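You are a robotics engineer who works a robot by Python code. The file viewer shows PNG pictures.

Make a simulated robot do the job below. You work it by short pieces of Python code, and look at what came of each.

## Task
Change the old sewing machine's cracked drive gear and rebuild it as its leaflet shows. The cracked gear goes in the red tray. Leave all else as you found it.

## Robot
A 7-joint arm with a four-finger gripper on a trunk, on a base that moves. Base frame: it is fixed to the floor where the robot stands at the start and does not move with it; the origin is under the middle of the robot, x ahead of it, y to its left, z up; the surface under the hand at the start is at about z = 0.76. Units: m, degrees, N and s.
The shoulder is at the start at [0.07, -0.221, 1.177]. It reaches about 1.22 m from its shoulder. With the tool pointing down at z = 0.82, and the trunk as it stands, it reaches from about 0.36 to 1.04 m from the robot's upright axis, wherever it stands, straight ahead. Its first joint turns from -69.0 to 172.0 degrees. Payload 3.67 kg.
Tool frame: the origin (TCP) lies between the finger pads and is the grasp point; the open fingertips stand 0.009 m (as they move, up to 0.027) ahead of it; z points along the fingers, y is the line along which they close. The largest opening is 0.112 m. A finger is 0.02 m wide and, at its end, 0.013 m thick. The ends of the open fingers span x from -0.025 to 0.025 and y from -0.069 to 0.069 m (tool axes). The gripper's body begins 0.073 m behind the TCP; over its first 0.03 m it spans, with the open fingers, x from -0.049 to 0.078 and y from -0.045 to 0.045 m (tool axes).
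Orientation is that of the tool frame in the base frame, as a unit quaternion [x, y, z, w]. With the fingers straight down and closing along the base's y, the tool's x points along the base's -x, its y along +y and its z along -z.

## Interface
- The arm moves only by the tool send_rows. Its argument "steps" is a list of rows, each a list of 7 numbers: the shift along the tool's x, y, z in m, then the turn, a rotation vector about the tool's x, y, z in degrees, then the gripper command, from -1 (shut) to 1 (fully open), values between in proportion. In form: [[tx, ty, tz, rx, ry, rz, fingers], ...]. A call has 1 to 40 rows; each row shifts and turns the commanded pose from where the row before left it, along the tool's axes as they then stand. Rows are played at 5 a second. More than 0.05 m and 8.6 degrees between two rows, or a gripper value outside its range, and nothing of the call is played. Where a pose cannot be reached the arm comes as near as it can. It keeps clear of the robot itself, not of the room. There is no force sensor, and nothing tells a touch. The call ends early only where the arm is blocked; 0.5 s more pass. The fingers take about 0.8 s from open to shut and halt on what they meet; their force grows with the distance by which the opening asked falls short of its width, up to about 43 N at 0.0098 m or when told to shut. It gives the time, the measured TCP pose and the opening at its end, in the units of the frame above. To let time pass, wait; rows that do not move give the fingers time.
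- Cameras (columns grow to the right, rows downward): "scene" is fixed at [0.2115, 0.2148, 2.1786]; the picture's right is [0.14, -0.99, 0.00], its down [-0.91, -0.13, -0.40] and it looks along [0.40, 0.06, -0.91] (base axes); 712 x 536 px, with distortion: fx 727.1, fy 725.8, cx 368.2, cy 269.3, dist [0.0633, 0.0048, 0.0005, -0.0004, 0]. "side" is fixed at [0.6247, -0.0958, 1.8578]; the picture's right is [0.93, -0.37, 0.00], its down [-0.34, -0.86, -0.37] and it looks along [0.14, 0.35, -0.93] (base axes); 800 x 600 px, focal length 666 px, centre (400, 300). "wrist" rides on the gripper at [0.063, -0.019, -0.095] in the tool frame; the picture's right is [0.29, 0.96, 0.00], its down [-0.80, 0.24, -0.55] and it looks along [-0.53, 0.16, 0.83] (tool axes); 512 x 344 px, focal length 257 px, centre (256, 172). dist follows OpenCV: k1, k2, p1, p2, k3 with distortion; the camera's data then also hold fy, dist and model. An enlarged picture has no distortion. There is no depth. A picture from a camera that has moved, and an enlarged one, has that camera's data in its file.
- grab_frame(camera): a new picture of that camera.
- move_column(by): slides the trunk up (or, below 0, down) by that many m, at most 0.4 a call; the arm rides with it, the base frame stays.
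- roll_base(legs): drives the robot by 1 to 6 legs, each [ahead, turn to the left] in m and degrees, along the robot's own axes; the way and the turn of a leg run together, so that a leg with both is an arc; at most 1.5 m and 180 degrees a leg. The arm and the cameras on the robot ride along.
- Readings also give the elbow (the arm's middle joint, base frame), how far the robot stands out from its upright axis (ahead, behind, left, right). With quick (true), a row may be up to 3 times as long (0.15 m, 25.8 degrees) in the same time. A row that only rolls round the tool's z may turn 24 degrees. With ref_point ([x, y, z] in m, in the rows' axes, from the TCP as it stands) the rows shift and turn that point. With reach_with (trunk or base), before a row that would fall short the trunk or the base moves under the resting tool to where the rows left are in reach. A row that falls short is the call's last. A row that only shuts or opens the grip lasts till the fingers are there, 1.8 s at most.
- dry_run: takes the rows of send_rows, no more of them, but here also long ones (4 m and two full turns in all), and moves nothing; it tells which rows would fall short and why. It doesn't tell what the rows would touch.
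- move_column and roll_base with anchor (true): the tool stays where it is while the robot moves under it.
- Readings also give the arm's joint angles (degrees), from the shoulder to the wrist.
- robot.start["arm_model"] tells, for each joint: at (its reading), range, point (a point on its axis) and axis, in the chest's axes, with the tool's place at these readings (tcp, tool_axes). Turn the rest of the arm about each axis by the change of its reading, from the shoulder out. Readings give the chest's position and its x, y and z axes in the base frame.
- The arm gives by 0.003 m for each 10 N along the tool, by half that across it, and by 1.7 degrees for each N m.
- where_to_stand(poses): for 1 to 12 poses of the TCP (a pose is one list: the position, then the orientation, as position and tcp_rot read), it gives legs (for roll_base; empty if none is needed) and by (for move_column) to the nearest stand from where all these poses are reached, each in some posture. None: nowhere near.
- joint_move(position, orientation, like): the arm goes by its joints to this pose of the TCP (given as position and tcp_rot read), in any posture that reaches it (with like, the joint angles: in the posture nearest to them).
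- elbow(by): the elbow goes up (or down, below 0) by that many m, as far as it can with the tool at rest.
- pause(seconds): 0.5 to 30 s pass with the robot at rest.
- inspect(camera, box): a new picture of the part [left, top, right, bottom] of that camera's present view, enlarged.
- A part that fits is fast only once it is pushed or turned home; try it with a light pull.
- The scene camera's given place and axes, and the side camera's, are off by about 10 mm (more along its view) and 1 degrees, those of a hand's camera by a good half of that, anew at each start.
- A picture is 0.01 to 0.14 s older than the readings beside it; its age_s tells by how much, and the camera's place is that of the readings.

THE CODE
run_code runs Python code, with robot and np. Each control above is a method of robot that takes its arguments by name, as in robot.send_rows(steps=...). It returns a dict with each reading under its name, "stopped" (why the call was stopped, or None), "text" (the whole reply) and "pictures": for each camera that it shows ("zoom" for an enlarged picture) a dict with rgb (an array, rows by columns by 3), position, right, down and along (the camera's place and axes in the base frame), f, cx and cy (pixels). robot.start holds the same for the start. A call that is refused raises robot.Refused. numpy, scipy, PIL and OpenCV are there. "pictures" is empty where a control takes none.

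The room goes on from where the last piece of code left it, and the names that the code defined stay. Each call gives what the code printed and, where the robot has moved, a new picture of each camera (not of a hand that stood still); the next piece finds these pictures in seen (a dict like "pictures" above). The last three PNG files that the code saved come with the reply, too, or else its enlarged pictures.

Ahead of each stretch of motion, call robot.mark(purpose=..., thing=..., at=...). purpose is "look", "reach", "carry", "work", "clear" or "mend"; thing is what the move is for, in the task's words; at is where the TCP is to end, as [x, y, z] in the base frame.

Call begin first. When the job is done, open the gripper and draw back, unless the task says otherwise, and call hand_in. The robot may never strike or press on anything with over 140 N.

Request:
begin()

```text
The code runs in /workdir/runs/start0.
clock: 0.0
position: [0.6362, -0.0229, 1.1764]
tcp_rot: [0.0, 1.0, 0.001, 0.0]
gripper_width: 0.1122
joint angles: [161.4, -1.6, 22.0, 109.4, -6.8, -52.9, 25.5]
elbow: [0.2694, -0.191, 1.6567]
trunk travel left (down, up): [-0.625, 0.215]
robot x, y, heading: [-0.0032, 0.0001, -0.1]
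stands out: [0.702, 0.28, 0.3, 0.3]
chest position: [0.0007, 0.0007, 1.1777]
chest axes: [[1.0, 0.0, -0.0001], [0.0, 1.0, 0.0002], [0.0001, -0.0002, 1.0]]
at 0 s; pictures: scene, wrist, side
```

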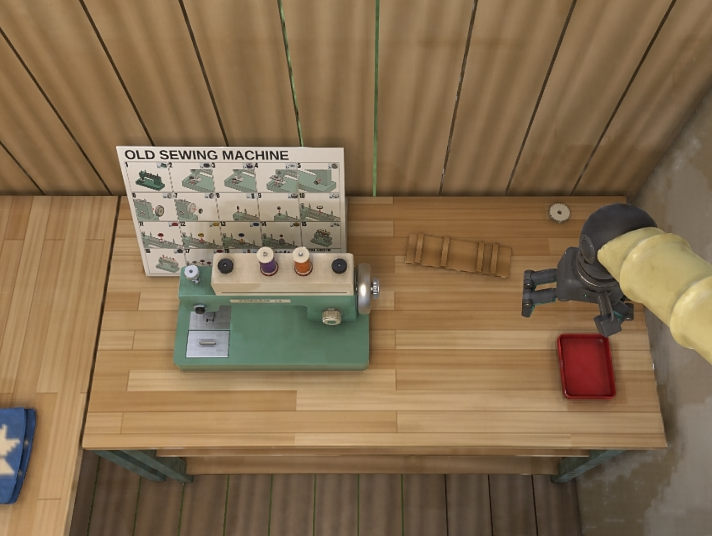

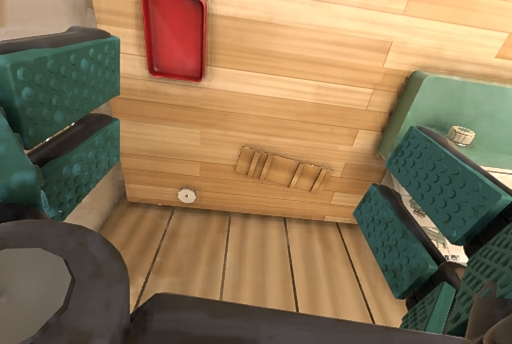

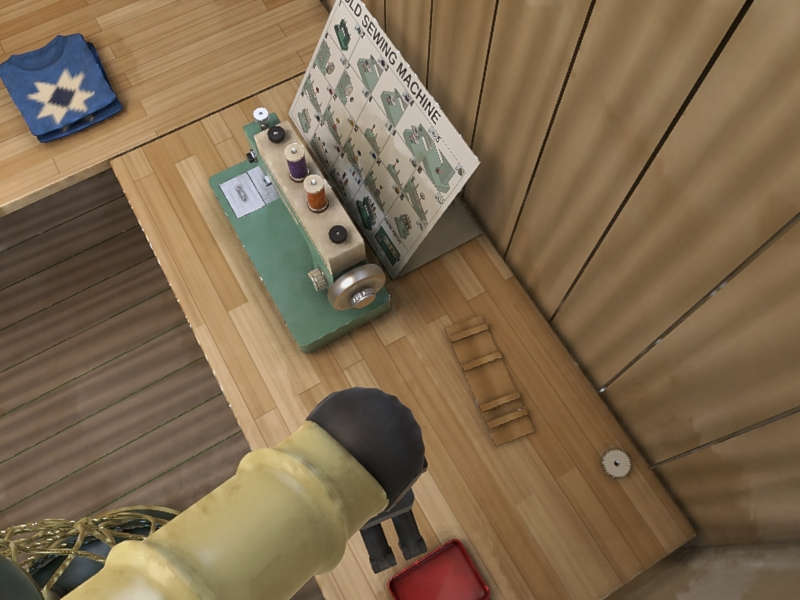

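```python
print(robot.start.keys())
print(robot.start['arm_model'])
for k,v in robot.start['pictures'].items():
    print(k,{a:b for a,b in v.items() if a!='rgb'})
r=robot.inspect(camera='scene',box=[110,135,360,290])
print(r['text']); print(r['pictures']['zoom']['rgb'].shape)
r=robot.inspect(camera='scene',box=[160,230,400,390])
r=robot.inspect(camera='side',box=[270,0,500,290])
```

```text
dict_keys(['stopped', 'text', 'clock', 'position', 'tcp_rot', 'gripper_width', 'joint angles', 'elbow', 'trunk travel left (down, up)', 'robot x, y, heading', 'stands out', 'chest position', 'chest axes', 'pictures', 'arm_model'])
{'at': [161.39, -1.63, 22.0, 109.37, -6.85, -52.89, 25.54], 'range': [[-66.0, 170.0], [-23.0, 147.0], [-147.0, 147.0], [2.0, 144.0], [-164.0, 164.0], [-115.0, 115.0], [-172.0, 172.0]], 'point': [[0.0698, -0.1359, 0.0001], [0.0698, -0.2213, 0.0001], [0.1196, -0.2168, 0.1479], [0.2676, -0.1926, 0.4816], [0.3999, -0.1343, 0.4179], [0.6349, -0.0222, 0.2211], [0.6349, -0.0222, 0.1661]], 'axis': [[0.0, -1.0, 0.0002], [0.9478, -0.0001, -0.319], [0.3189, 0.0287, 0.9474], [-0.3634, 0.9269, 0.0942], [0.72, 0.3436, -0.6029], [0.4313, -0.9022, 0.0009], [0.0008, -0.0006, -1.0]], 'slides': [False, False, False, False, False, False, False], 'tcp': [0.635, -0.0223, -0.0004], 'tool_axes': [[-1.0, -0.0002, -0.0008], [-0.0002, 1.0, -0.0006], [0.0008, -0.0006, -1.0]]}
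scene {'position': array([0.2115, 0.2148, 2.1786]), 'right': array([ 0.1448, -0.9895,  0.    ]), 'down': array([-0.9052, -0.1325, -0.4037]), 'along': array([ 0.3995,  0.0585, -0.9149]), 'f': 727.1, 'cx': 368.2, 'cy': 269.3, 'fy': 725.8, 'dist': array([ 0.0633,  0.0048,  0.0005, -0.0004,  0.    ]), 'model': 'radial', 'age_s': 0.057}
wrist {'position': array([ 0.5714, -0.0418,  1.2714]), 'right': array([-0.2885,  0.9574, -0.0014]), 'down': array([0.7957, 0.2406, 0.5559]), 'along': array([ 0.5325,  0.1592, -0.8313]), 'f': 256.9, 'cx': 256.0, 'cy': 172.0, 'age_s': 0.047}
side {'position': array([ 0.6247, -0.0958,  1.8578]), 'right': array([ 0.929 , -0.3701,  0.    ]), 'down': array([-0.3434, -0.862 , -0.3729]), 'along': array([ 0.138 ,  0.3464, -0.9279]), 'f': 665.9, 'cx': 400.0, 'cy': 300.0, 'age_s': 0.032}
2.87 times; it has an f, cx and cy of its own
(539, 712, 3)
at 0 s; pictures: 002_zoom.png, 003_zoom.png, 004_zoom.png
```

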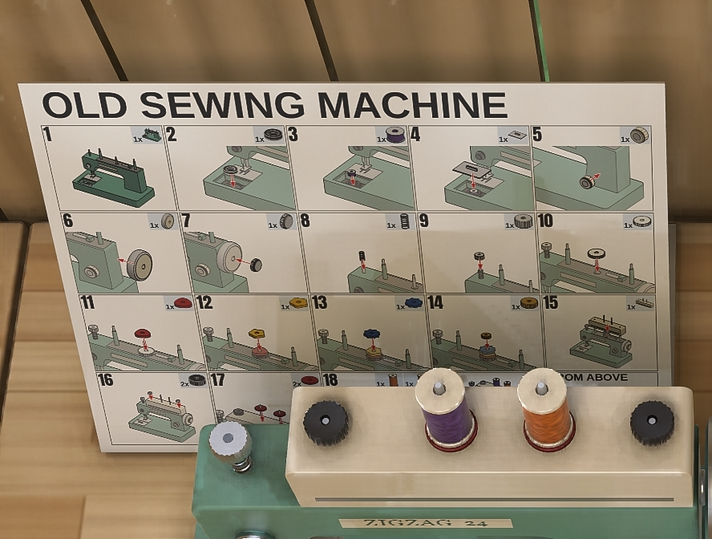

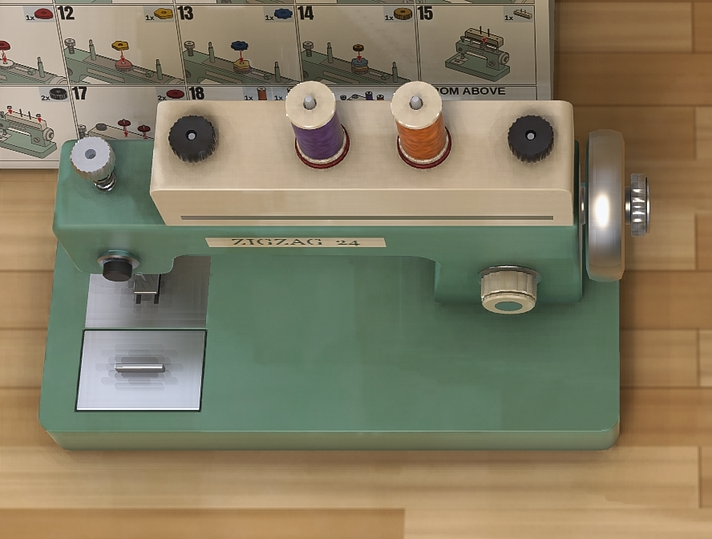

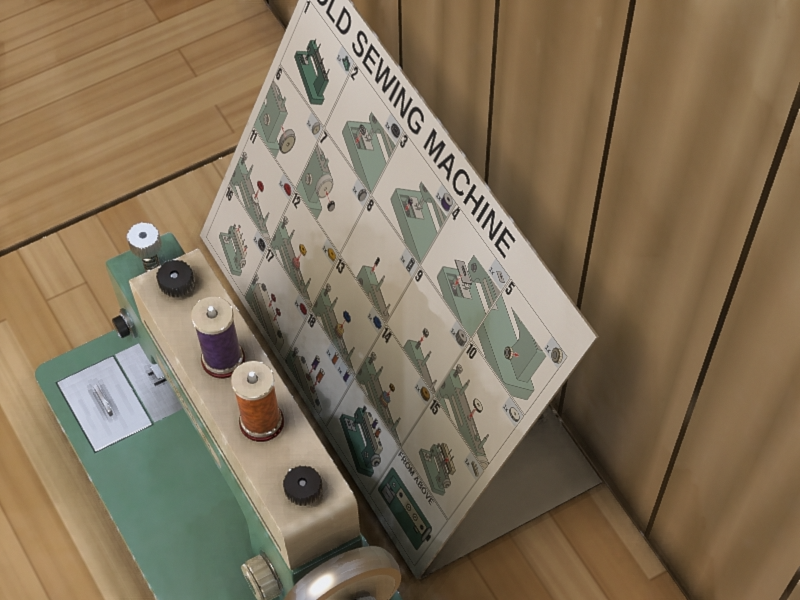

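```python
from PIL import Image
import cv2
def zoom(cam,box,name=None,scale=1):
    r=robot.inspect(camera=cam,box=[int(b) for b in box]); p=r['pictures']['zoom']
    if name:
        im=Image.fromarray(p['rgb'])
        if scale!=1: im=im.resize((int(im.width*scale),int(im.height*scale)),Image.LANCZOS)
        im.save(name)
    return p
p1=zoom('scene',[125,185,245,275],'a.png',1.6)
p2=zoom('scene',[230,185,350,275],'b.png',1.6)
p3=zoom('scene',[230,155,350,245],'c.png',1.6)
```

```text
at 0 s; pictures: a.png, b.png, c.png
```

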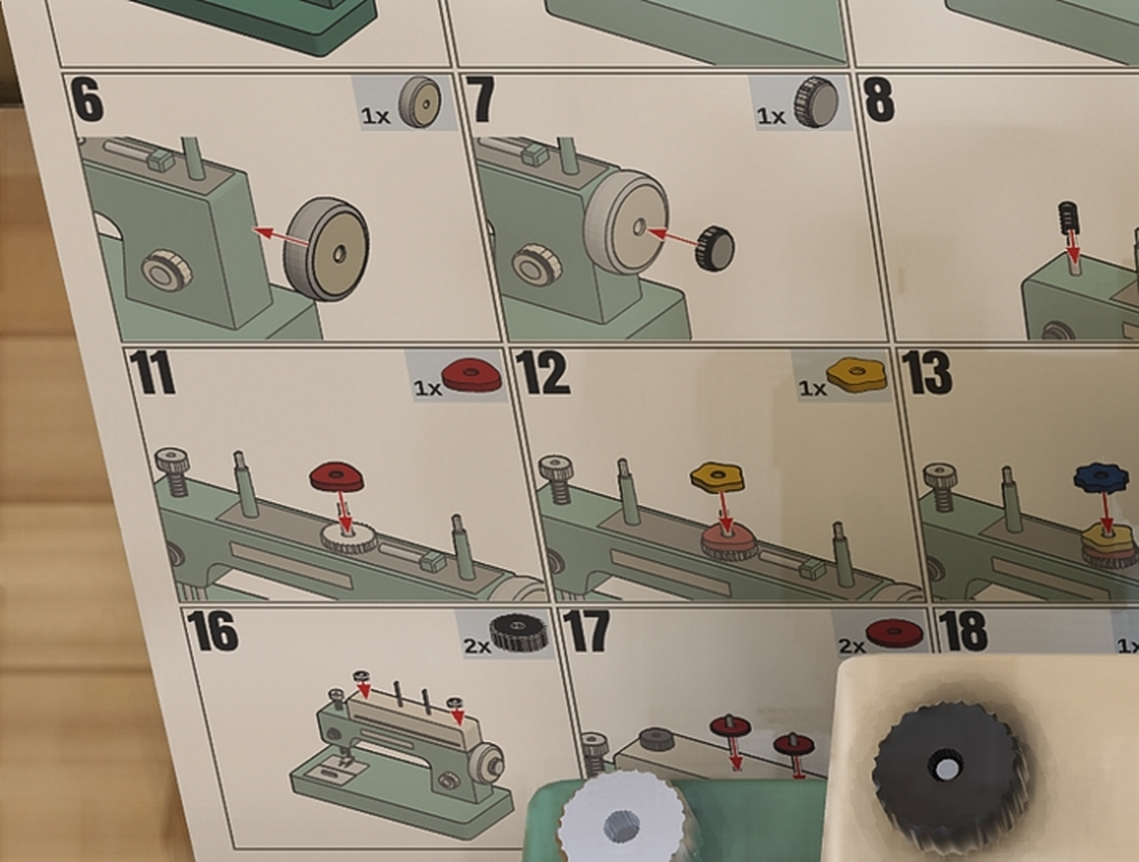

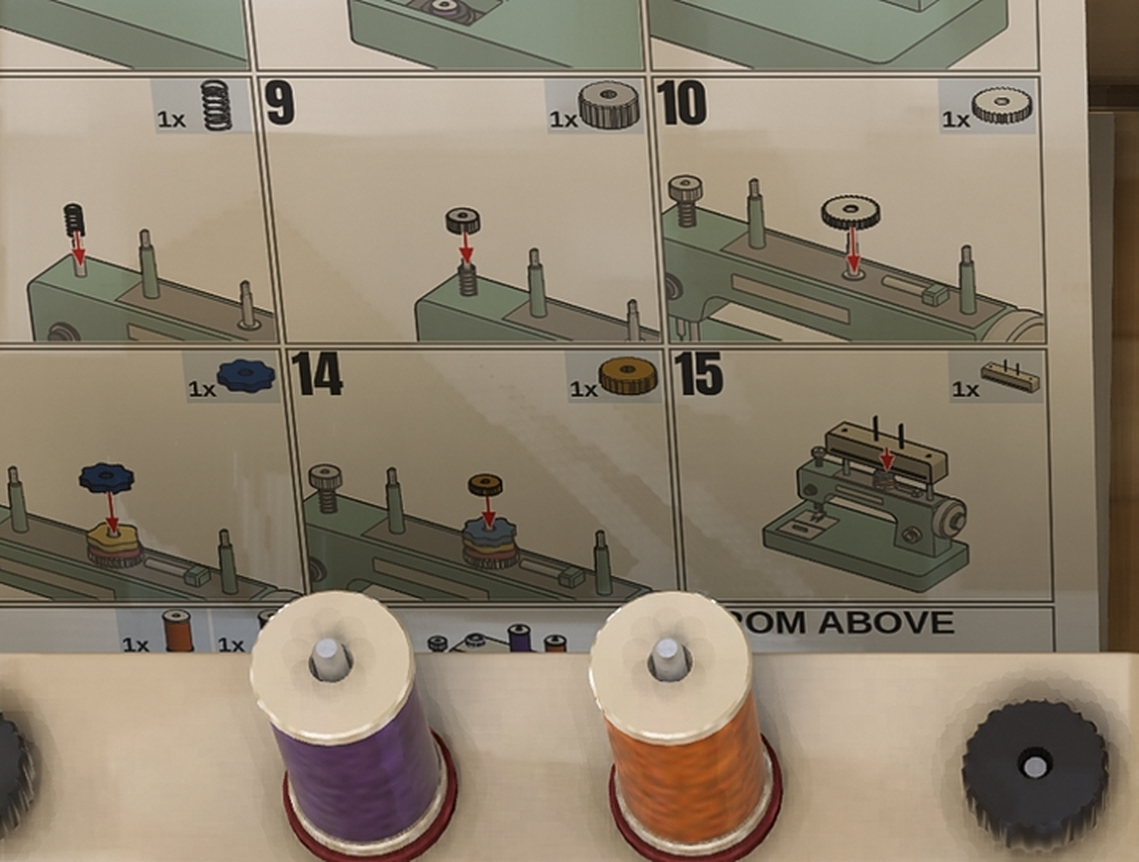

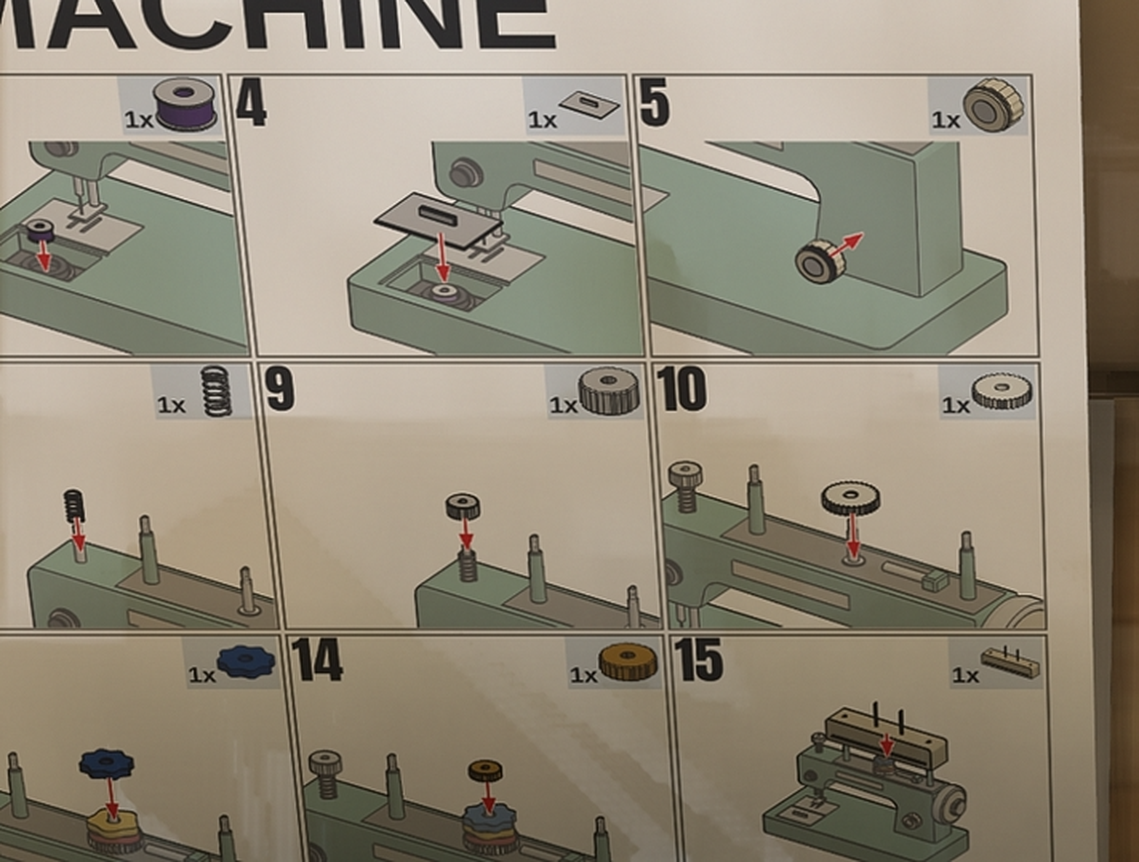

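```python
p1=zoom('side',[310,130,430,280],'a.png',1.6)
p2=zoom('side',[420,300,660,500],'b.png',1.6)
p3=zoom('scene',[390,190,630,290],'c.png',1.6)
```

```text
at 0 s; pictures: a.png, b.png, c.png
```

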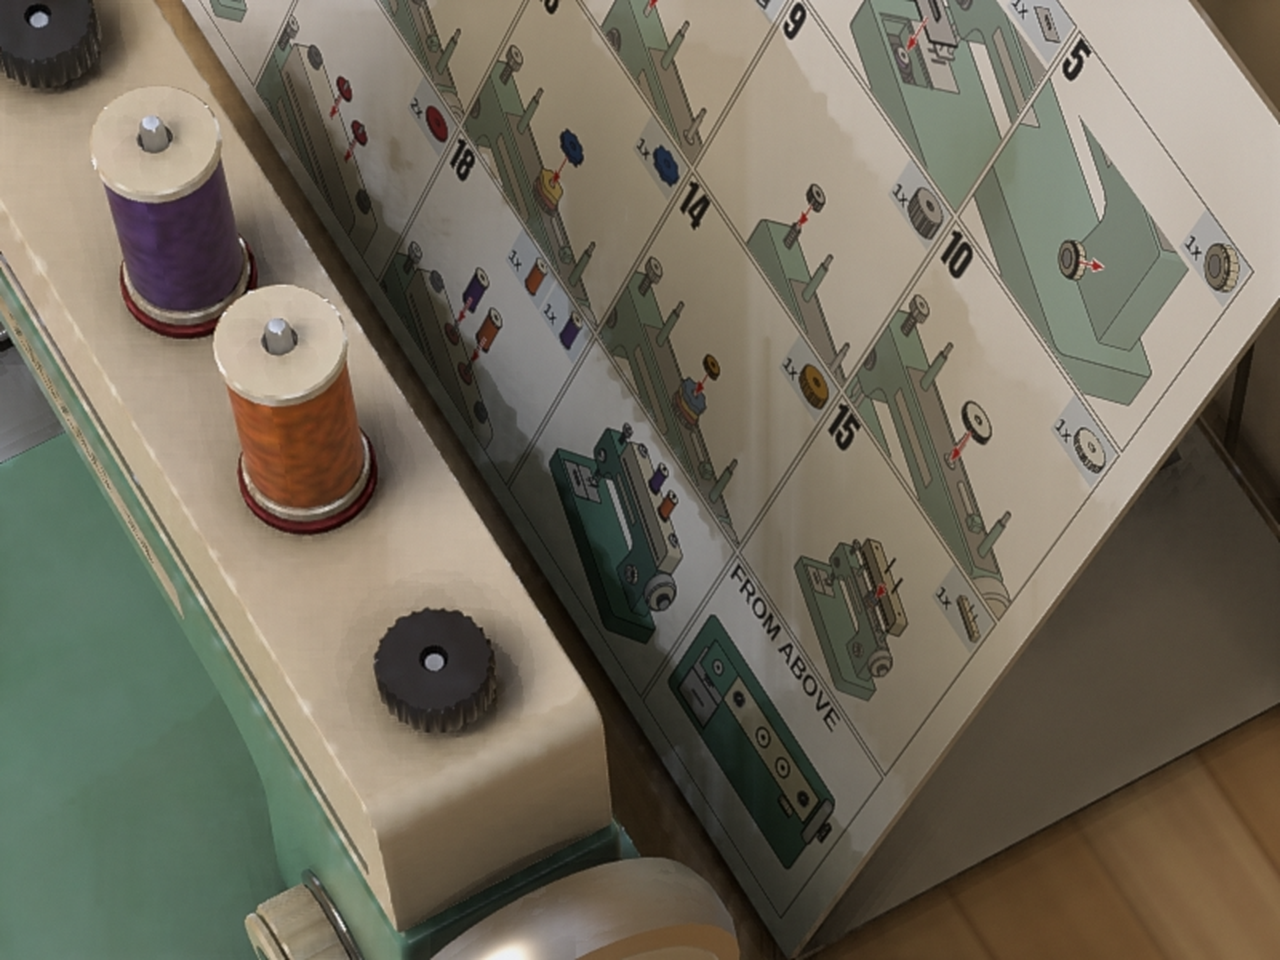

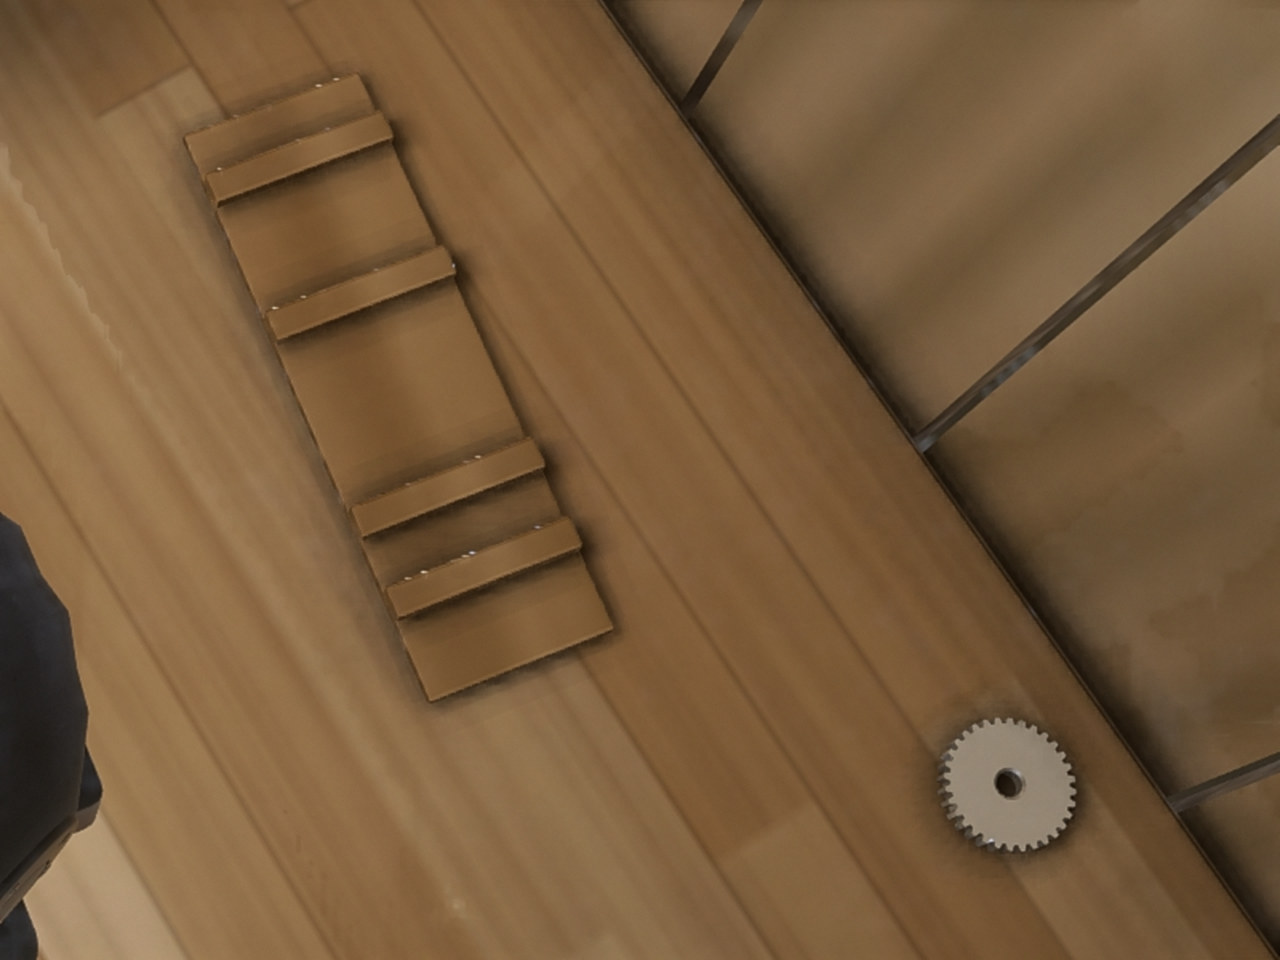

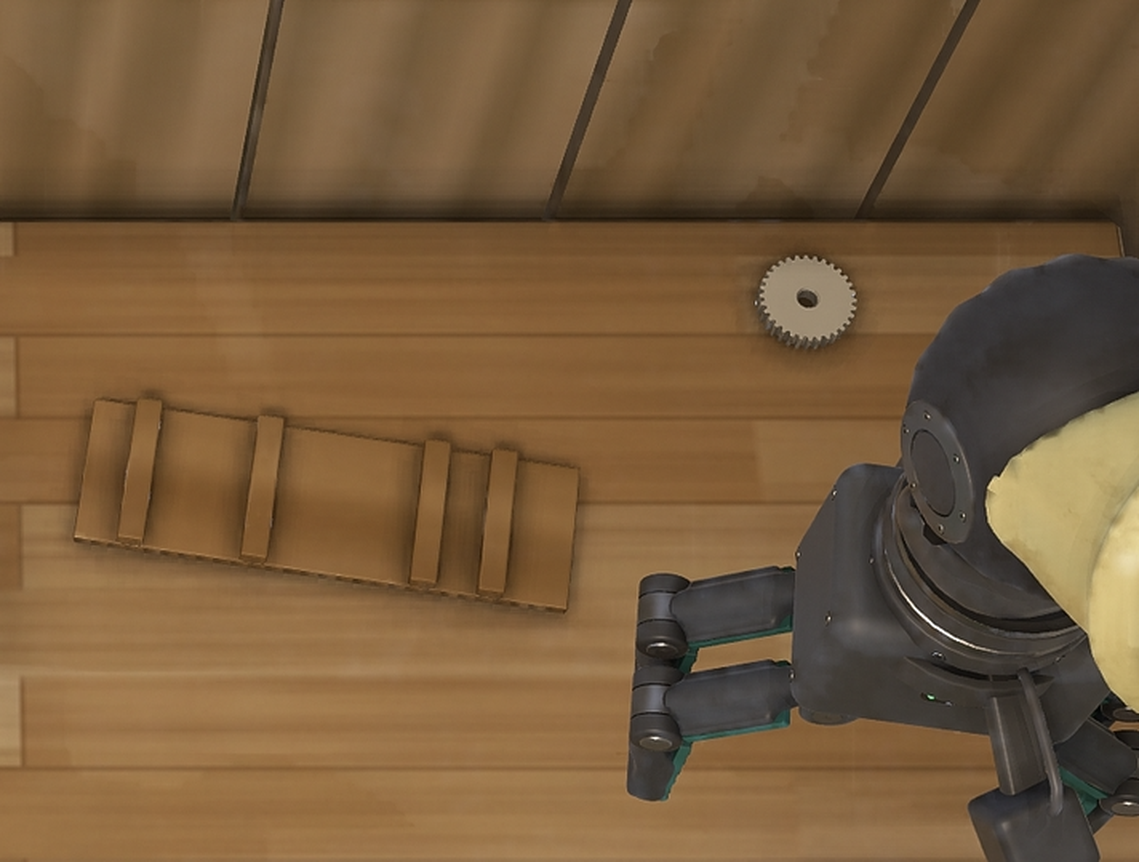

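```python
from scipy.spatial.transform import Rotation as Rot
from scipy.optimize import least_squares
np.set_printoptions(precision=4,suppress=True,linewidth=160)
def ray(p,u,v):
    if 'dist' in p and p['dist'] is not None and np.any(p['dist']):
        K=np.array([[p['f'],0,p['cx']],[0,p.get('fy',p['f']),p['cy']],[0,0,1]])
        x,y=cv2.undistortPoints(np.array([[[u,v]]],float),K,np.array(p['dist']))[0,0]
    else:
        x=(u-p['cx'])/p['f']; y=(v-p['cy'])/p.get('fy',p['f'])
    d=np.array(p['along'])+x*np.array(p['right'])+y*np.array(p['down'])
    return np.array(p['position'],float),d/np.linalg.norm(d)
def onz(p,u,v,z):
    o,d=ray(p,u,v); return o+d*(z-o[2])/d[2]
def tri(rays):
    A=np.zeros((3,3));b=np.zeros(3)
    for o,d in rays:
        M=np.eye(3)-np.outer(d,d);A+=M;b+=M@o
    X=np.linalg.solve(A,b)
    return X,[float(np.linalg.norm(np.cross(X-o,d))) for o,d in rays]
def proj(p,X):
    q=np.array(X)-p['position']; z=q@p['along']; x=q@p['right']/z; y=q@p['down']/z
    if 'dist' in p and p['dist'] is not None and np.any(p['dist']):
        k1,k2,p1,p2,k3=p['dist']; r2=x*x+y*y; s=1+k1*r2+k2*r2*r2+k3*r2**3
        x,y=x*s+2*p1*x*y+p2*(r2+2*x*x), y*s+p1*(r2+2*y*y)+2*p2*x*y
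    return np.array([p['cx']+p['f']*x,p['cy']+p.get('fy',p['f'])*y])
S0=robot.start['pictures']
for n,(u,v) in dict(fl=(82,448),fr=(667,447),bl=(120,196),br=(630,196),gear=(560,213),tray=(586,367),r1=(408,234),r2=(404,263),r3=(511,248),r4=(508,278),leaf_bl=(145,276)).items():
    print(n,onz(S0['scene'],u,v,0.76))
for n,a,b in [('gear',(560,212),(616.5,463)),('nutR',(339.5,265.5),(338.5,233)),('nutL',(226,265.5),(275.5,132)),('pinO',(302,252.5),(313.5,183)),('pinP',(266,252.5),(294,151)),('leafTR',(344,148),(480,162)),('tabFL',(82,448),(110,160))]:
    print(n,tri([ray(S0['scene'],*a),ray(S0['side'],*b)]))
zs1=zoom('scene',[170,230,290,320],'a.png',1.6)
zs2=zoom('scene',[270,230,390,320],'b.png',1.6)
zd1=zoom('side',[220,100,400,320],'c.png',1.6)
print({a:b for a,b in zs1.items() if a!='rgb'})
```

```text
fl [0.3846 0.7895 0.76  ]
fr [ 0.5475 -0.31    0.76  ]
bl [0.9273 0.8747 0.76  ]
br [ 1.0907 -0.242   0.76  ]
gear [ 1.0261 -0.092   0.76  ]
tray [ 0.6824 -0.1566  0.76  ]
r1 [0.9268 0.2319 0.76  ]
r2 [0.8567 0.2318 0.76  ]
r3 [0.9253 0.0082 0.76  ]
r4 [0.8539 0.0098 0.76  ]
leaf_bl [0.7475 0.7694 0.76  ]
gear (array([ 0.986 , -0.0786,  0.8298]), [0.0028822405193696544, 0.002882240519369822])
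nutR (array([0.7064, 0.3357, 1.0396]), [0.002670745133896819, 0.00267074513389699])
nutL (array([0.677 , 0.5269, 1.0413]), [0.003250489790937061, 0.003250489790936955])
pinO (array([0.6973, 0.3943, 1.0894]), [0.004492187813111315, 0.00449218781311125])
pinP (array([0.6892, 0.4533, 1.0881]), [0.004549662546405308, 0.004549662546405398])
leafTR (array([0.9332, 0.3636, 1.0506]), [0.004402161677361163, 0.004402161677360976])
tabFL (array([0.3801, 0.7788, 0.7819]), [0.00248139211505673, 0.0024813921150567187])
{'position': array([0.2115, 0.2148, 2.1786]), 'right': array([ 0.1448, -0.9895,  0.    ]), 'down': array([-0.9052, -0.1325, -0.4037]), 'along': array([ 0.3995,  0.0585, -0.9149]), 'f': 4346.6, 'cx': 1178.5, 'cy': 235.3, 'age_s': 0.057}
at 0 s; pictures: a.png, b.png, c.png
```

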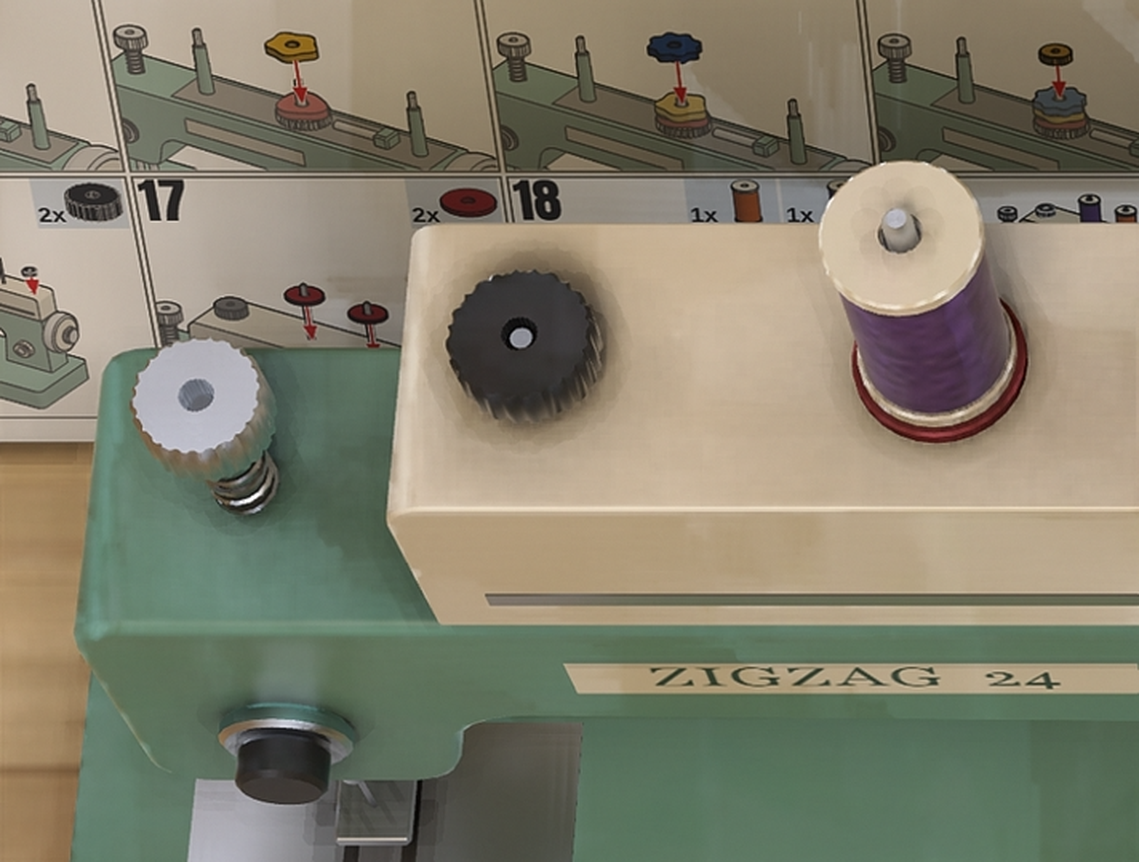

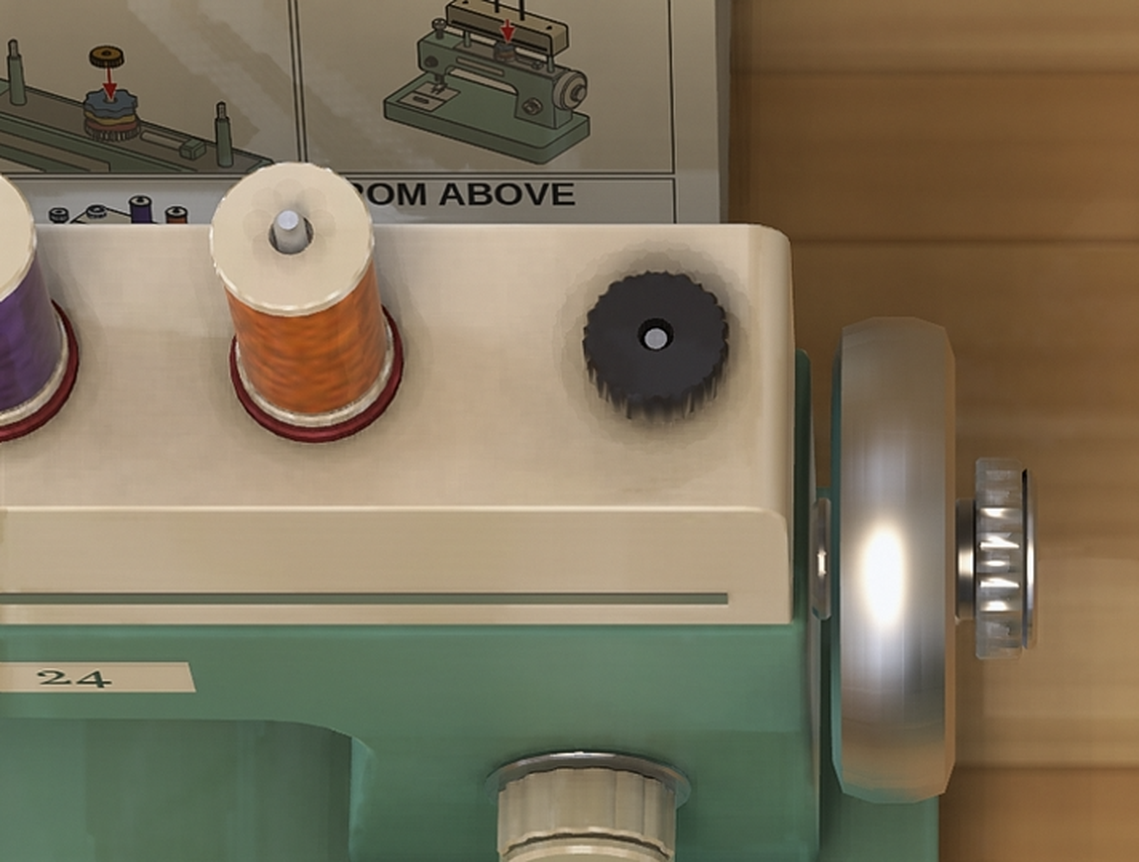

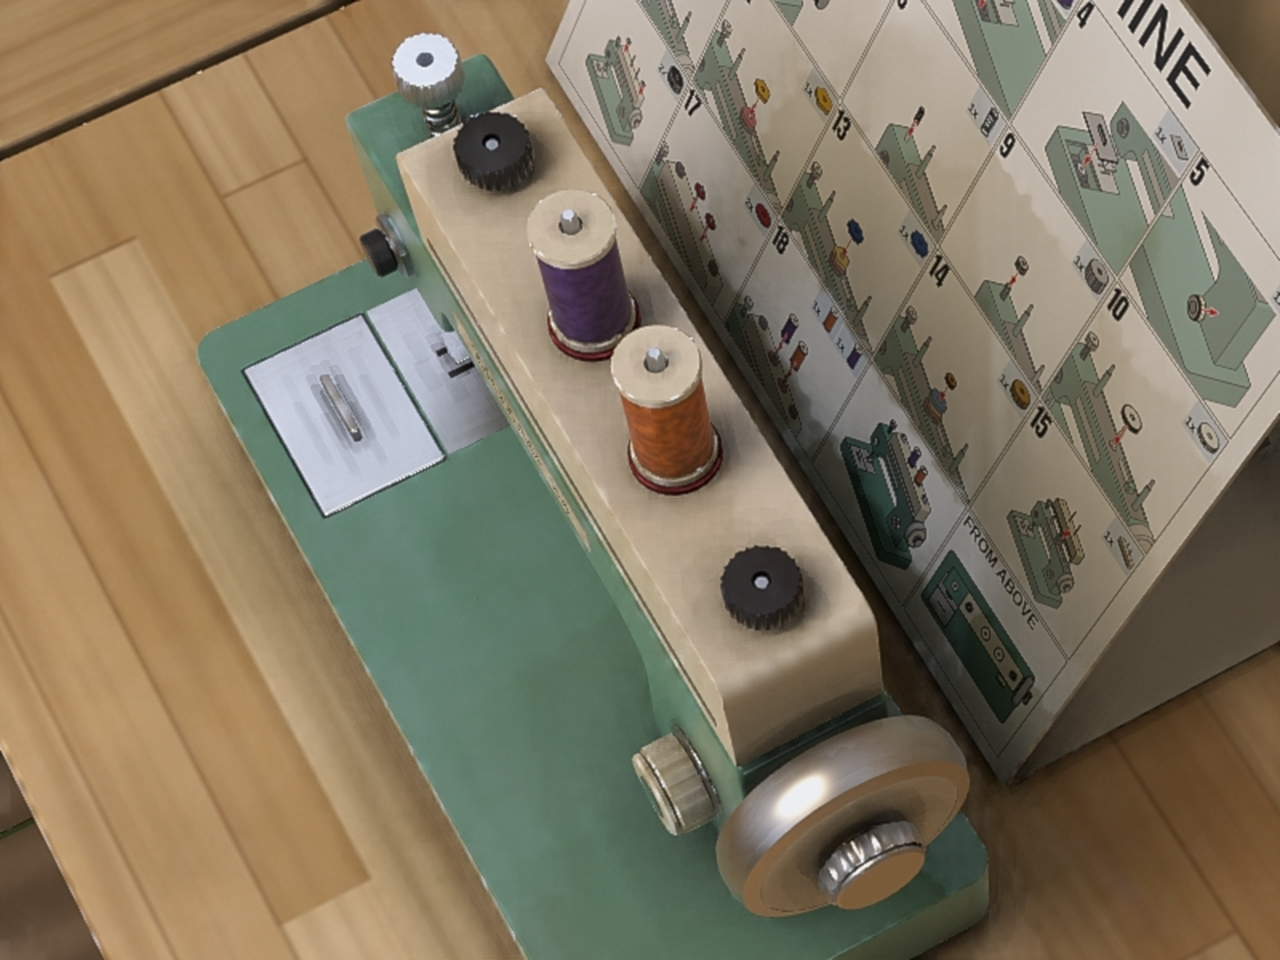

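```python
zw1=zoom('wrist',[160,120,350,230],'a.png',2)
zw2=zoom('wrist',[120,0,250,100],'b.png',2)
zw3=zoom('wrist',[370,50,512,200],'c.png',2)
print({a:b for a,b in zw1.items() if a!='rgb'}, zw1['rgb'].shape)
```

```text
{'position': array([ 0.5714, -0.0418,  1.2714]), 'right': array([-0.2885,  0.9574, -0.0014]), 'down': array([0.7957, 0.2406, 0.5559]), 'along': array([ 0.5325,  0.1592, -0.8313]), 'f': 692.4, 'cx': 258.7, 'cy': 163.9, 'age_s': 0.047} (344, 512, 3)
at 0 s; pictures: a.png, b.png, c.png
```

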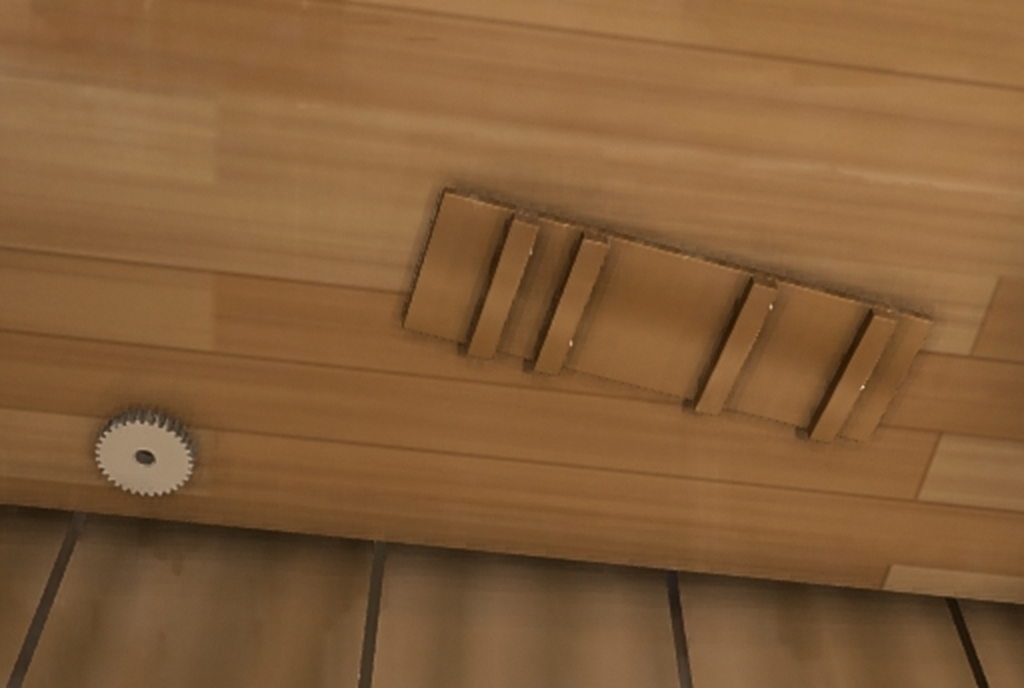

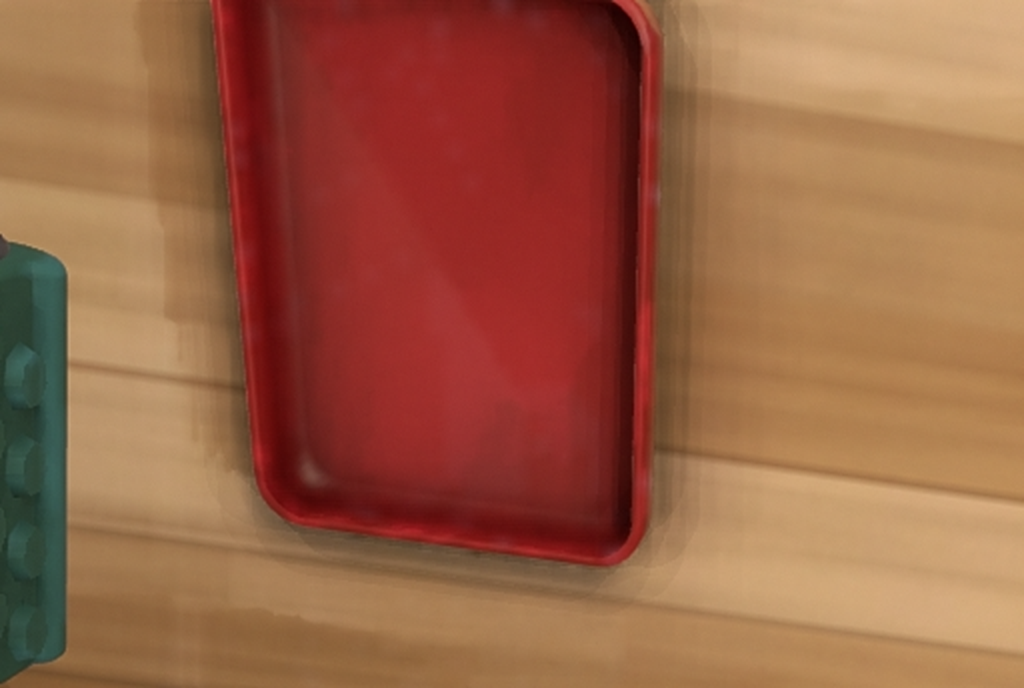

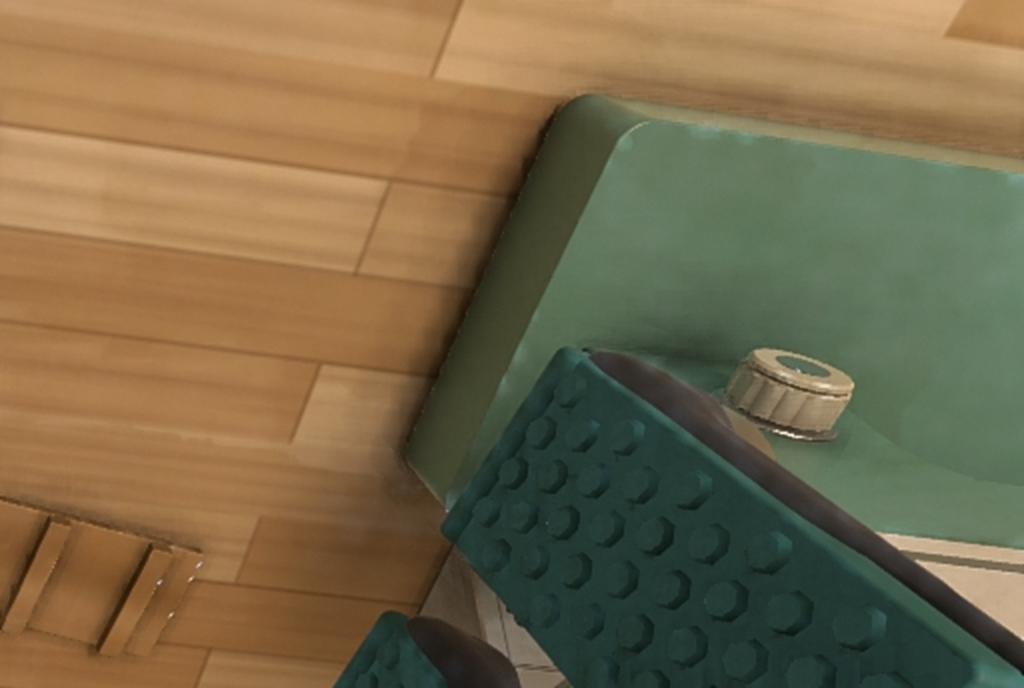

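```python
OBS=[]  # (name, cam, pic, u, v, tcp pose or None, sigma px)
def pose_of(r): return np.array(r['position'],float),Rot.from_quat(r['tcp_rot'])
ST=robot.start
def add(cam,p,s,pts,r=None,sig=1.0):
    meta={k:v for k,v in p.items() if k!='rgb'}
    for n,(u,v) in pts.items():
        OBS.append((n,cam,meta,u/s,v/s,pose_of(r) if r is not None else None,sig))
add('scene',p3,1.6,dict(gear=(807,298),rFL=(96,400),rNL=(75,538),rFR=(579,467),rNR=(567,608)))
add('side',p2,1.6,dict(gear=(1009,783),rNL=(185,137),rFL=(358,74),rFR=(612,629),rNR=(430,700)))
add('wrist',zw1,2,dict(gear=(145,457),rNR=(444,192),rFR=(404,326),rNL=(932,320),rFL=(868,442)),ST)
add('scene',zs1,1.6,dict(studL=(520,338),pinP=(895,217),silver=(196,395)))
add('scene',zs2,1.6,dict(pinO=(287,219),studR=(655,338)))
add('side',zd1,1.6,dict(studL=(492,144),pinP=(568,215),pinO=(655,354),studR=(762,582),silver=(425,59)))
CAL={'scene':np.zeros(6),'side':np.zeros(6),'wrist':np.zeros(6)}
def corr(cam,p,pose=None,c=None):
    c=CAL[cam] if c is None else c
    q=dict(p); B=np.array([p['right'],p['down'],p['along']]).T
    U,_,Vt=np.linalg.svd(B);B=U@Vt
    q['position']=np.array(p['position'])+B@c[:3]
    B2=B@Rot.from_rotvec(c[3:]).as_matrix()
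    q['right'],q['down'],q['along']=B2.T
    return q
PTS={}
SAMEZ=[['rFL','rNL','rFR','rNR'],['studL','studR'],['pinP','pinO']]
ZPRI={'rFL':(0.766,0.008)}
EXTRA=[]
def ba(verbose=True):
    names=sorted({o[0] for o in OBS})
    names=[n for n in names if sum(o[0]==n for o in OBS)>1]
    obs=[o for o in OBS if o[0] in names]
    x0=[CAL['scene'],CAL['side'],CAL['wrist']]
    for n in names:
        x0.append(PTS[n] if n in PTS else tri([ray(corr(o[1],o[2]),o[3],o[4]) for o in obs if o[0]==n])[0])
    x0=np.concatenate(x0)
    def un(x): return dict(scene=x[:6],side=x[6:12],wrist=x[12:18]),{n:x[18+3*i:21+3*i] for i,n in enumerate(names)}
    def res(x,det=False):
        C,P=un(x);r=[];cache={}
        for n,cam,p,u,v,ps,sig in obs:
            if id(p) not in cache: cache[id(p)]=corr(cam,p,ps,C[cam])
            q=cache[id(p)]
            d=np.linalg.norm(P[n]-q['position'])
            e=(proj(q,P[n])-[u,v])*d/q['f']
            s=np.hypot(sig*d/q['f'],0.0004 if cam=='wrist' else 0.0001)
            if det: r.append((n,cam,np.round(e*1000,2)))
            else: r+=list(e/s)
        if det: return r
        for cam,k in (('scene',1),('side',1),('wrist',0.55)):
            r+=list(C[cam][:3]/(np.array([.008,.008,.015])*k))+list(C[cam][3:]/(np.radians(0.8)*k))
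        for g in SAMEZ:
            g=[a for a in g if a in P]
            r+=[(P[a][2]-P[g[0]][2])/0.0004 for a in g[1:]]
        for n,(z,s) in ZPRI.items():
            if n in P: r.append((P[n][2]-z)/s)
        for f in EXTRA: r+=list(f(P))
        return np.array(r)
    s=least_squares(res,x0,x_scale=0.01,loss='soft_l1',f_scale=2)
    C,P=un(s.x);CAL.update(C);PTS.update(P)
    cov=np.linalg.inv(s.jac.T@s.jac);sd=np.sqrt(np.diag(cov))
    if verbose:
        for i,k in enumerate(('scene','side','wrist')): print(k,np.round(C[k][:3]*1000,1),np.round(np.degrees(C[k][3:]),2),'sd',np.round(sd[6*i:6*i+3]*1000,1))
        for i,n in enumerate(names): print(n,P[n],'sd',np.round(sd[18+3*i:21+3*i]*1000,1))
        print('cost',s.cost,len(s.fun))
        print([(n,c,list(e)) for n,c,e in res(s.x,True) if np.linalg.norm(e)>1.0])
ba()
def Rdown(yaw): return Rot.from_euler('z',yaw,degrees=True)*Rot.from_quat([0,1,0,0])
poses=[]
for P_,z in ((PTS['studL'],1.05),(PTS['studL'],1.18),(PTS['studR'],1.05),(PTS['gear'],0.785),([0.68,-0.157],0.80)):
    poses.append([P_[0],P_[1],z]+list(Rdown(8).as_quat()))
print(robot.where_to_stand(poses=poses)['text'])
```

```text
scene [ 0.4  2.1 -0.5] [-0.51  0.03 -0.42] sd [ 6.7  6.3 12. ]
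side [ -1.1   1.2 -11.6] [-0.28  0.09 -0.38] sd [6.  5.3 8.5]
wrist [0.4 0.3 7. ] [ 0.09 -0.03  0.27] sd [4.2 4.1 6.1]
gear [ 1.0071 -0.0891  0.7713] sd [8.3 6.  8.1]
pinO [0.6922 0.3986 1.075 ] sd [6.1 6.2 6.3]
pinP [0.6831 0.4575 1.0751] sd [6.2 6.6 6.3]
rFL [0.9071 0.2246 0.7688] sd [7.6 6.2 7.1]
rFR [0.9061 0.0069 0.7688] sd [7.4 5.7 7.1]
rNL [0.8384 0.2248 0.7687] sd [7.1 6.1 7.1]
rNR [0.8377 0.0073 0.7688] sd [6.9 5.6 7.1]
silver [0.6613 0.5944 0.9977] sd [6.9 8.1 6.7]
studL [0.6713 0.531  1.0236] sd [6.6 7.4 6.4]
studR [0.7016 0.3365 1.0236] sd [6.1 5.8 6.4]
cost 4.331074645917698 74
[]
legs: [[0.0, 45.0], [0.1061, 0.0], [0.0, -15.0]]
by: 0.0
at 0 s; pictures: scene, wrist, side
```

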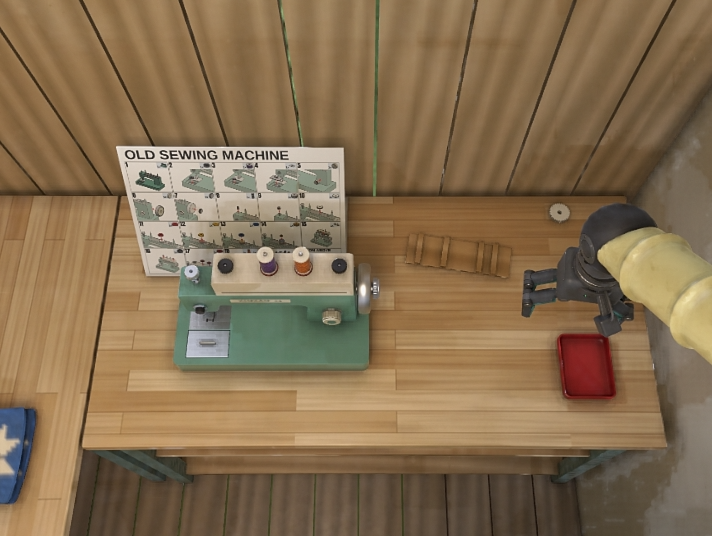

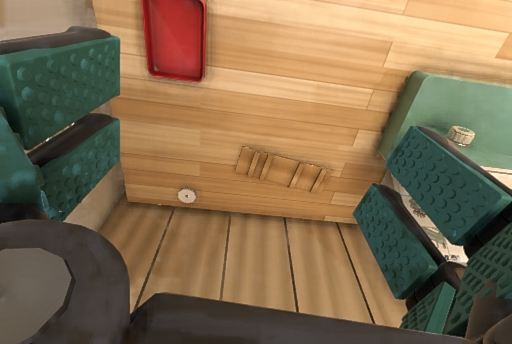

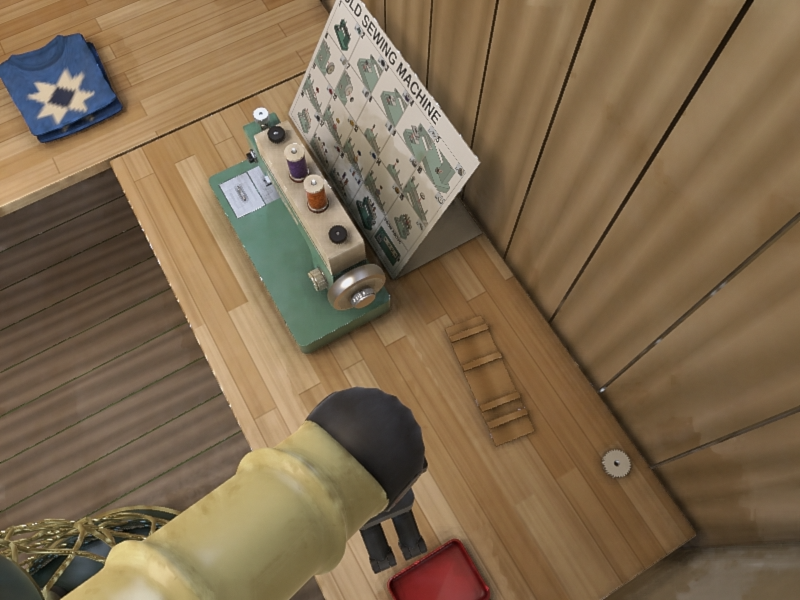

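```python
AM=robot.start['arm_model']
def fk(q):
    T=np.eye(4);pts=[]
    for i in range(7):
        a=np.array(AM['axis'][i]);a=a/np.linalg.norm(a);p=np.array(AM['point'][i])
        pts.append((T@np.r_[p,1])[:3])
        R=Rot.from_rotvec(a*np.radians(q[i]-AM['at'][i])).as_matrix()
        M=np.eye(4);M[:3,:3]=R;M[:3,3]=p-R@p;T=T@M
    return (T@np.r_[AM['tcp'],1])[:3],T[:3,:3]@np.array(AM['tool_axes']).T,pts
RG=np.array(AM['range'])
def ik(pos,R,stand,q0=None):
    bx,by,h,zc=stand;B=Rot.from_euler('z',h,degrees=True)
    pc=B.inv().apply(np.array(pos)-[bx,by,zc]);Rc=(B.inv()*R)
    q0=np.array(AM['at']) if q0 is None else np.array(q0)
    def f(q):
        p,M,_=fk(q);return np.r_[(p-pc)*100,(Rot.from_matrix(M)*Rc.inv()).as_rotvec()*30,(q-q0)[:6]*0.002]
    s=least_squares(f,np.clip(q0,RG[:,0]+1,RG[:,1]-1),bounds=(RG[:,0],RG[:,1]))
    return s.x,np.linalg.norm(s.fun[:6]),B.apply(fk(s.x)[2][3])+[bx,by,zc]
sc=corr('scene',S0['scene'])
for n,(u,v,z) in dict(wall1=(578,478,0),wall2=(586,535,0),fl=(82,448,.76),fr=(667,447,.76),bl=(120,196,.76),br=(630,196,.76),tray=(586,367,.77)).items():
    X=onz(sc,u,v,z);print(n,X,Rot.from_euler('z',-8.8,degrees=True).apply(X))
for stand in [(0.0845,0.0266,35,1.177),(0.0845,0.0266,35,1.27)]:
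    print(stand)
    for n,P_,y in [('nutL',[.671,.531,1.04],98),('hi',[.671,.531,1.2],98),('nutR',[.70,.336,1.04],98),('rack',[.87,.115,.84],90),('park',[.62,.1,.79],98),('gear',[1.007,-.089,.785],9),('tray',[.67,-.155,.8],60)]:
        q,e,el=ik(P_,Rdown(y),stand);print(n,np.round(q),round(e,3),el)
```

```text
wall1 [ 0.5826 -0.3474  0.    ] [ 0.5226 -0.4324  0.    ]
wall2 [ 0.4326 -0.3734  0.    ] [ 0.3704 -0.4352  0.    ]
fl [0.3665 0.7814 0.76  ] [0.4817 0.7161 0.76  ]
fr [ 0.5369 -0.315   0.76  ] [ 0.4824 -0.3934  0.76  ]
bl [0.9045 0.8676 0.76  ] [1.0265 0.719  0.76  ]
br [ 1.0764 -0.2419  0.76  ] [ 1.0267 -0.4038  0.76  ]
tray [ 0.6668 -0.1577  0.77  ] [ 0.6349 -0.2579  0.77  ]
(0.0845, 0.0266, 35, 1.177)
nutL [140. -11.  22.  89.  -8. -50. -34.] 0.0 [0.4926 0.1828 1.542 ]
hi [148.  -9.  24.  83.  -6. -65. -36.] 0.0 [0.4579 0.1351 1.5937]
nutR [150.  -1.  14. 111. -10. -40. -44.] 0.0 [0.5004 0.067  1.6073]
rack [132.  14.  -6. 107. -12. -24. -59.] 0.0 [0.6715 0.0043 1.4859]
park [131.   2.  -3. 136.  -6.   5. -61.] 0.001 [0.6205 0.1049 1.4929]
gear [126.  32. -14.  90. -12. -30.   2.] 0.0 [ 0.738  -0.1347  1.4031]
tray [140.  28. -30. 137.  -6.   5. -59.] 0.001 [ 0.674  -0.1507  1.5029]
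(0.0845, 0.0266, 35, 1.27)
nutL [133. -13.  20.  90.  -9. -43. -33.] 0.0 [0.5146 0.2155 1.5898]
hi [144. -10.  23.  87.  -7. -56. -35.] 0.0 [0.4772 0.1608 1.6605]
nutR [142.  -3.  12. 112. -10. -31. -43.] 0.0 [0.5364 0.1126 1.6554]
rack [122.  15.  -5. 104. -11. -18. -60.] 0.0 [0.7099 0.0293 1.5074]
park [119.   2.  -2. 131.  -4.  12. -63.] 0.001 [0.6688 0.1377 1.489 ]
gear [116.  34. -10.  85. -11. -26.   1.] 0.0 [ 0.7671 -0.1247  1.4224]
tray [127.  33. -24. 132.  -6.  12. -59.] 0.001 [ 0.7359 -0.1503  1.4984]
at 0 s; pictures: none, as the robot has not moved
```

```python
robot.mark(purpose='reach',thing='thread spools on the sewing machine',at=[0.60,0.37,1.176])
r=robot.roll_base(legs=[[0.07,35]])
print(r['text']); LAST=r
```

```text
clock: 2.2
position: [0.5989, 0.3623, 1.1761]
tcp_rot: [-0.299, 0.954, 0.0, 0.001]
gripper_width: 0.1122
joint angles: [161.4, -1.6, 22.0, 109.4, -6.8, -52.9, 25.5]
elbow: [0.3969, 0.0143, 1.6587]
trunk travel left (down, up): [-0.625, 0.215]
robot x, y, heading: [0.0625, 0.0194, 34.8]
stands out: [0.701, 0.28, 0.3, 0.3]
chest position: [0.0654, 0.0183, 1.1771]
chest axes: [[0.8213, 0.5705, 0.0005], [-0.5705, 0.8213, 0.0007], [0.0, -0.0009, 1.0]]
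at 2 s; pictures: scene, wrist, side
```

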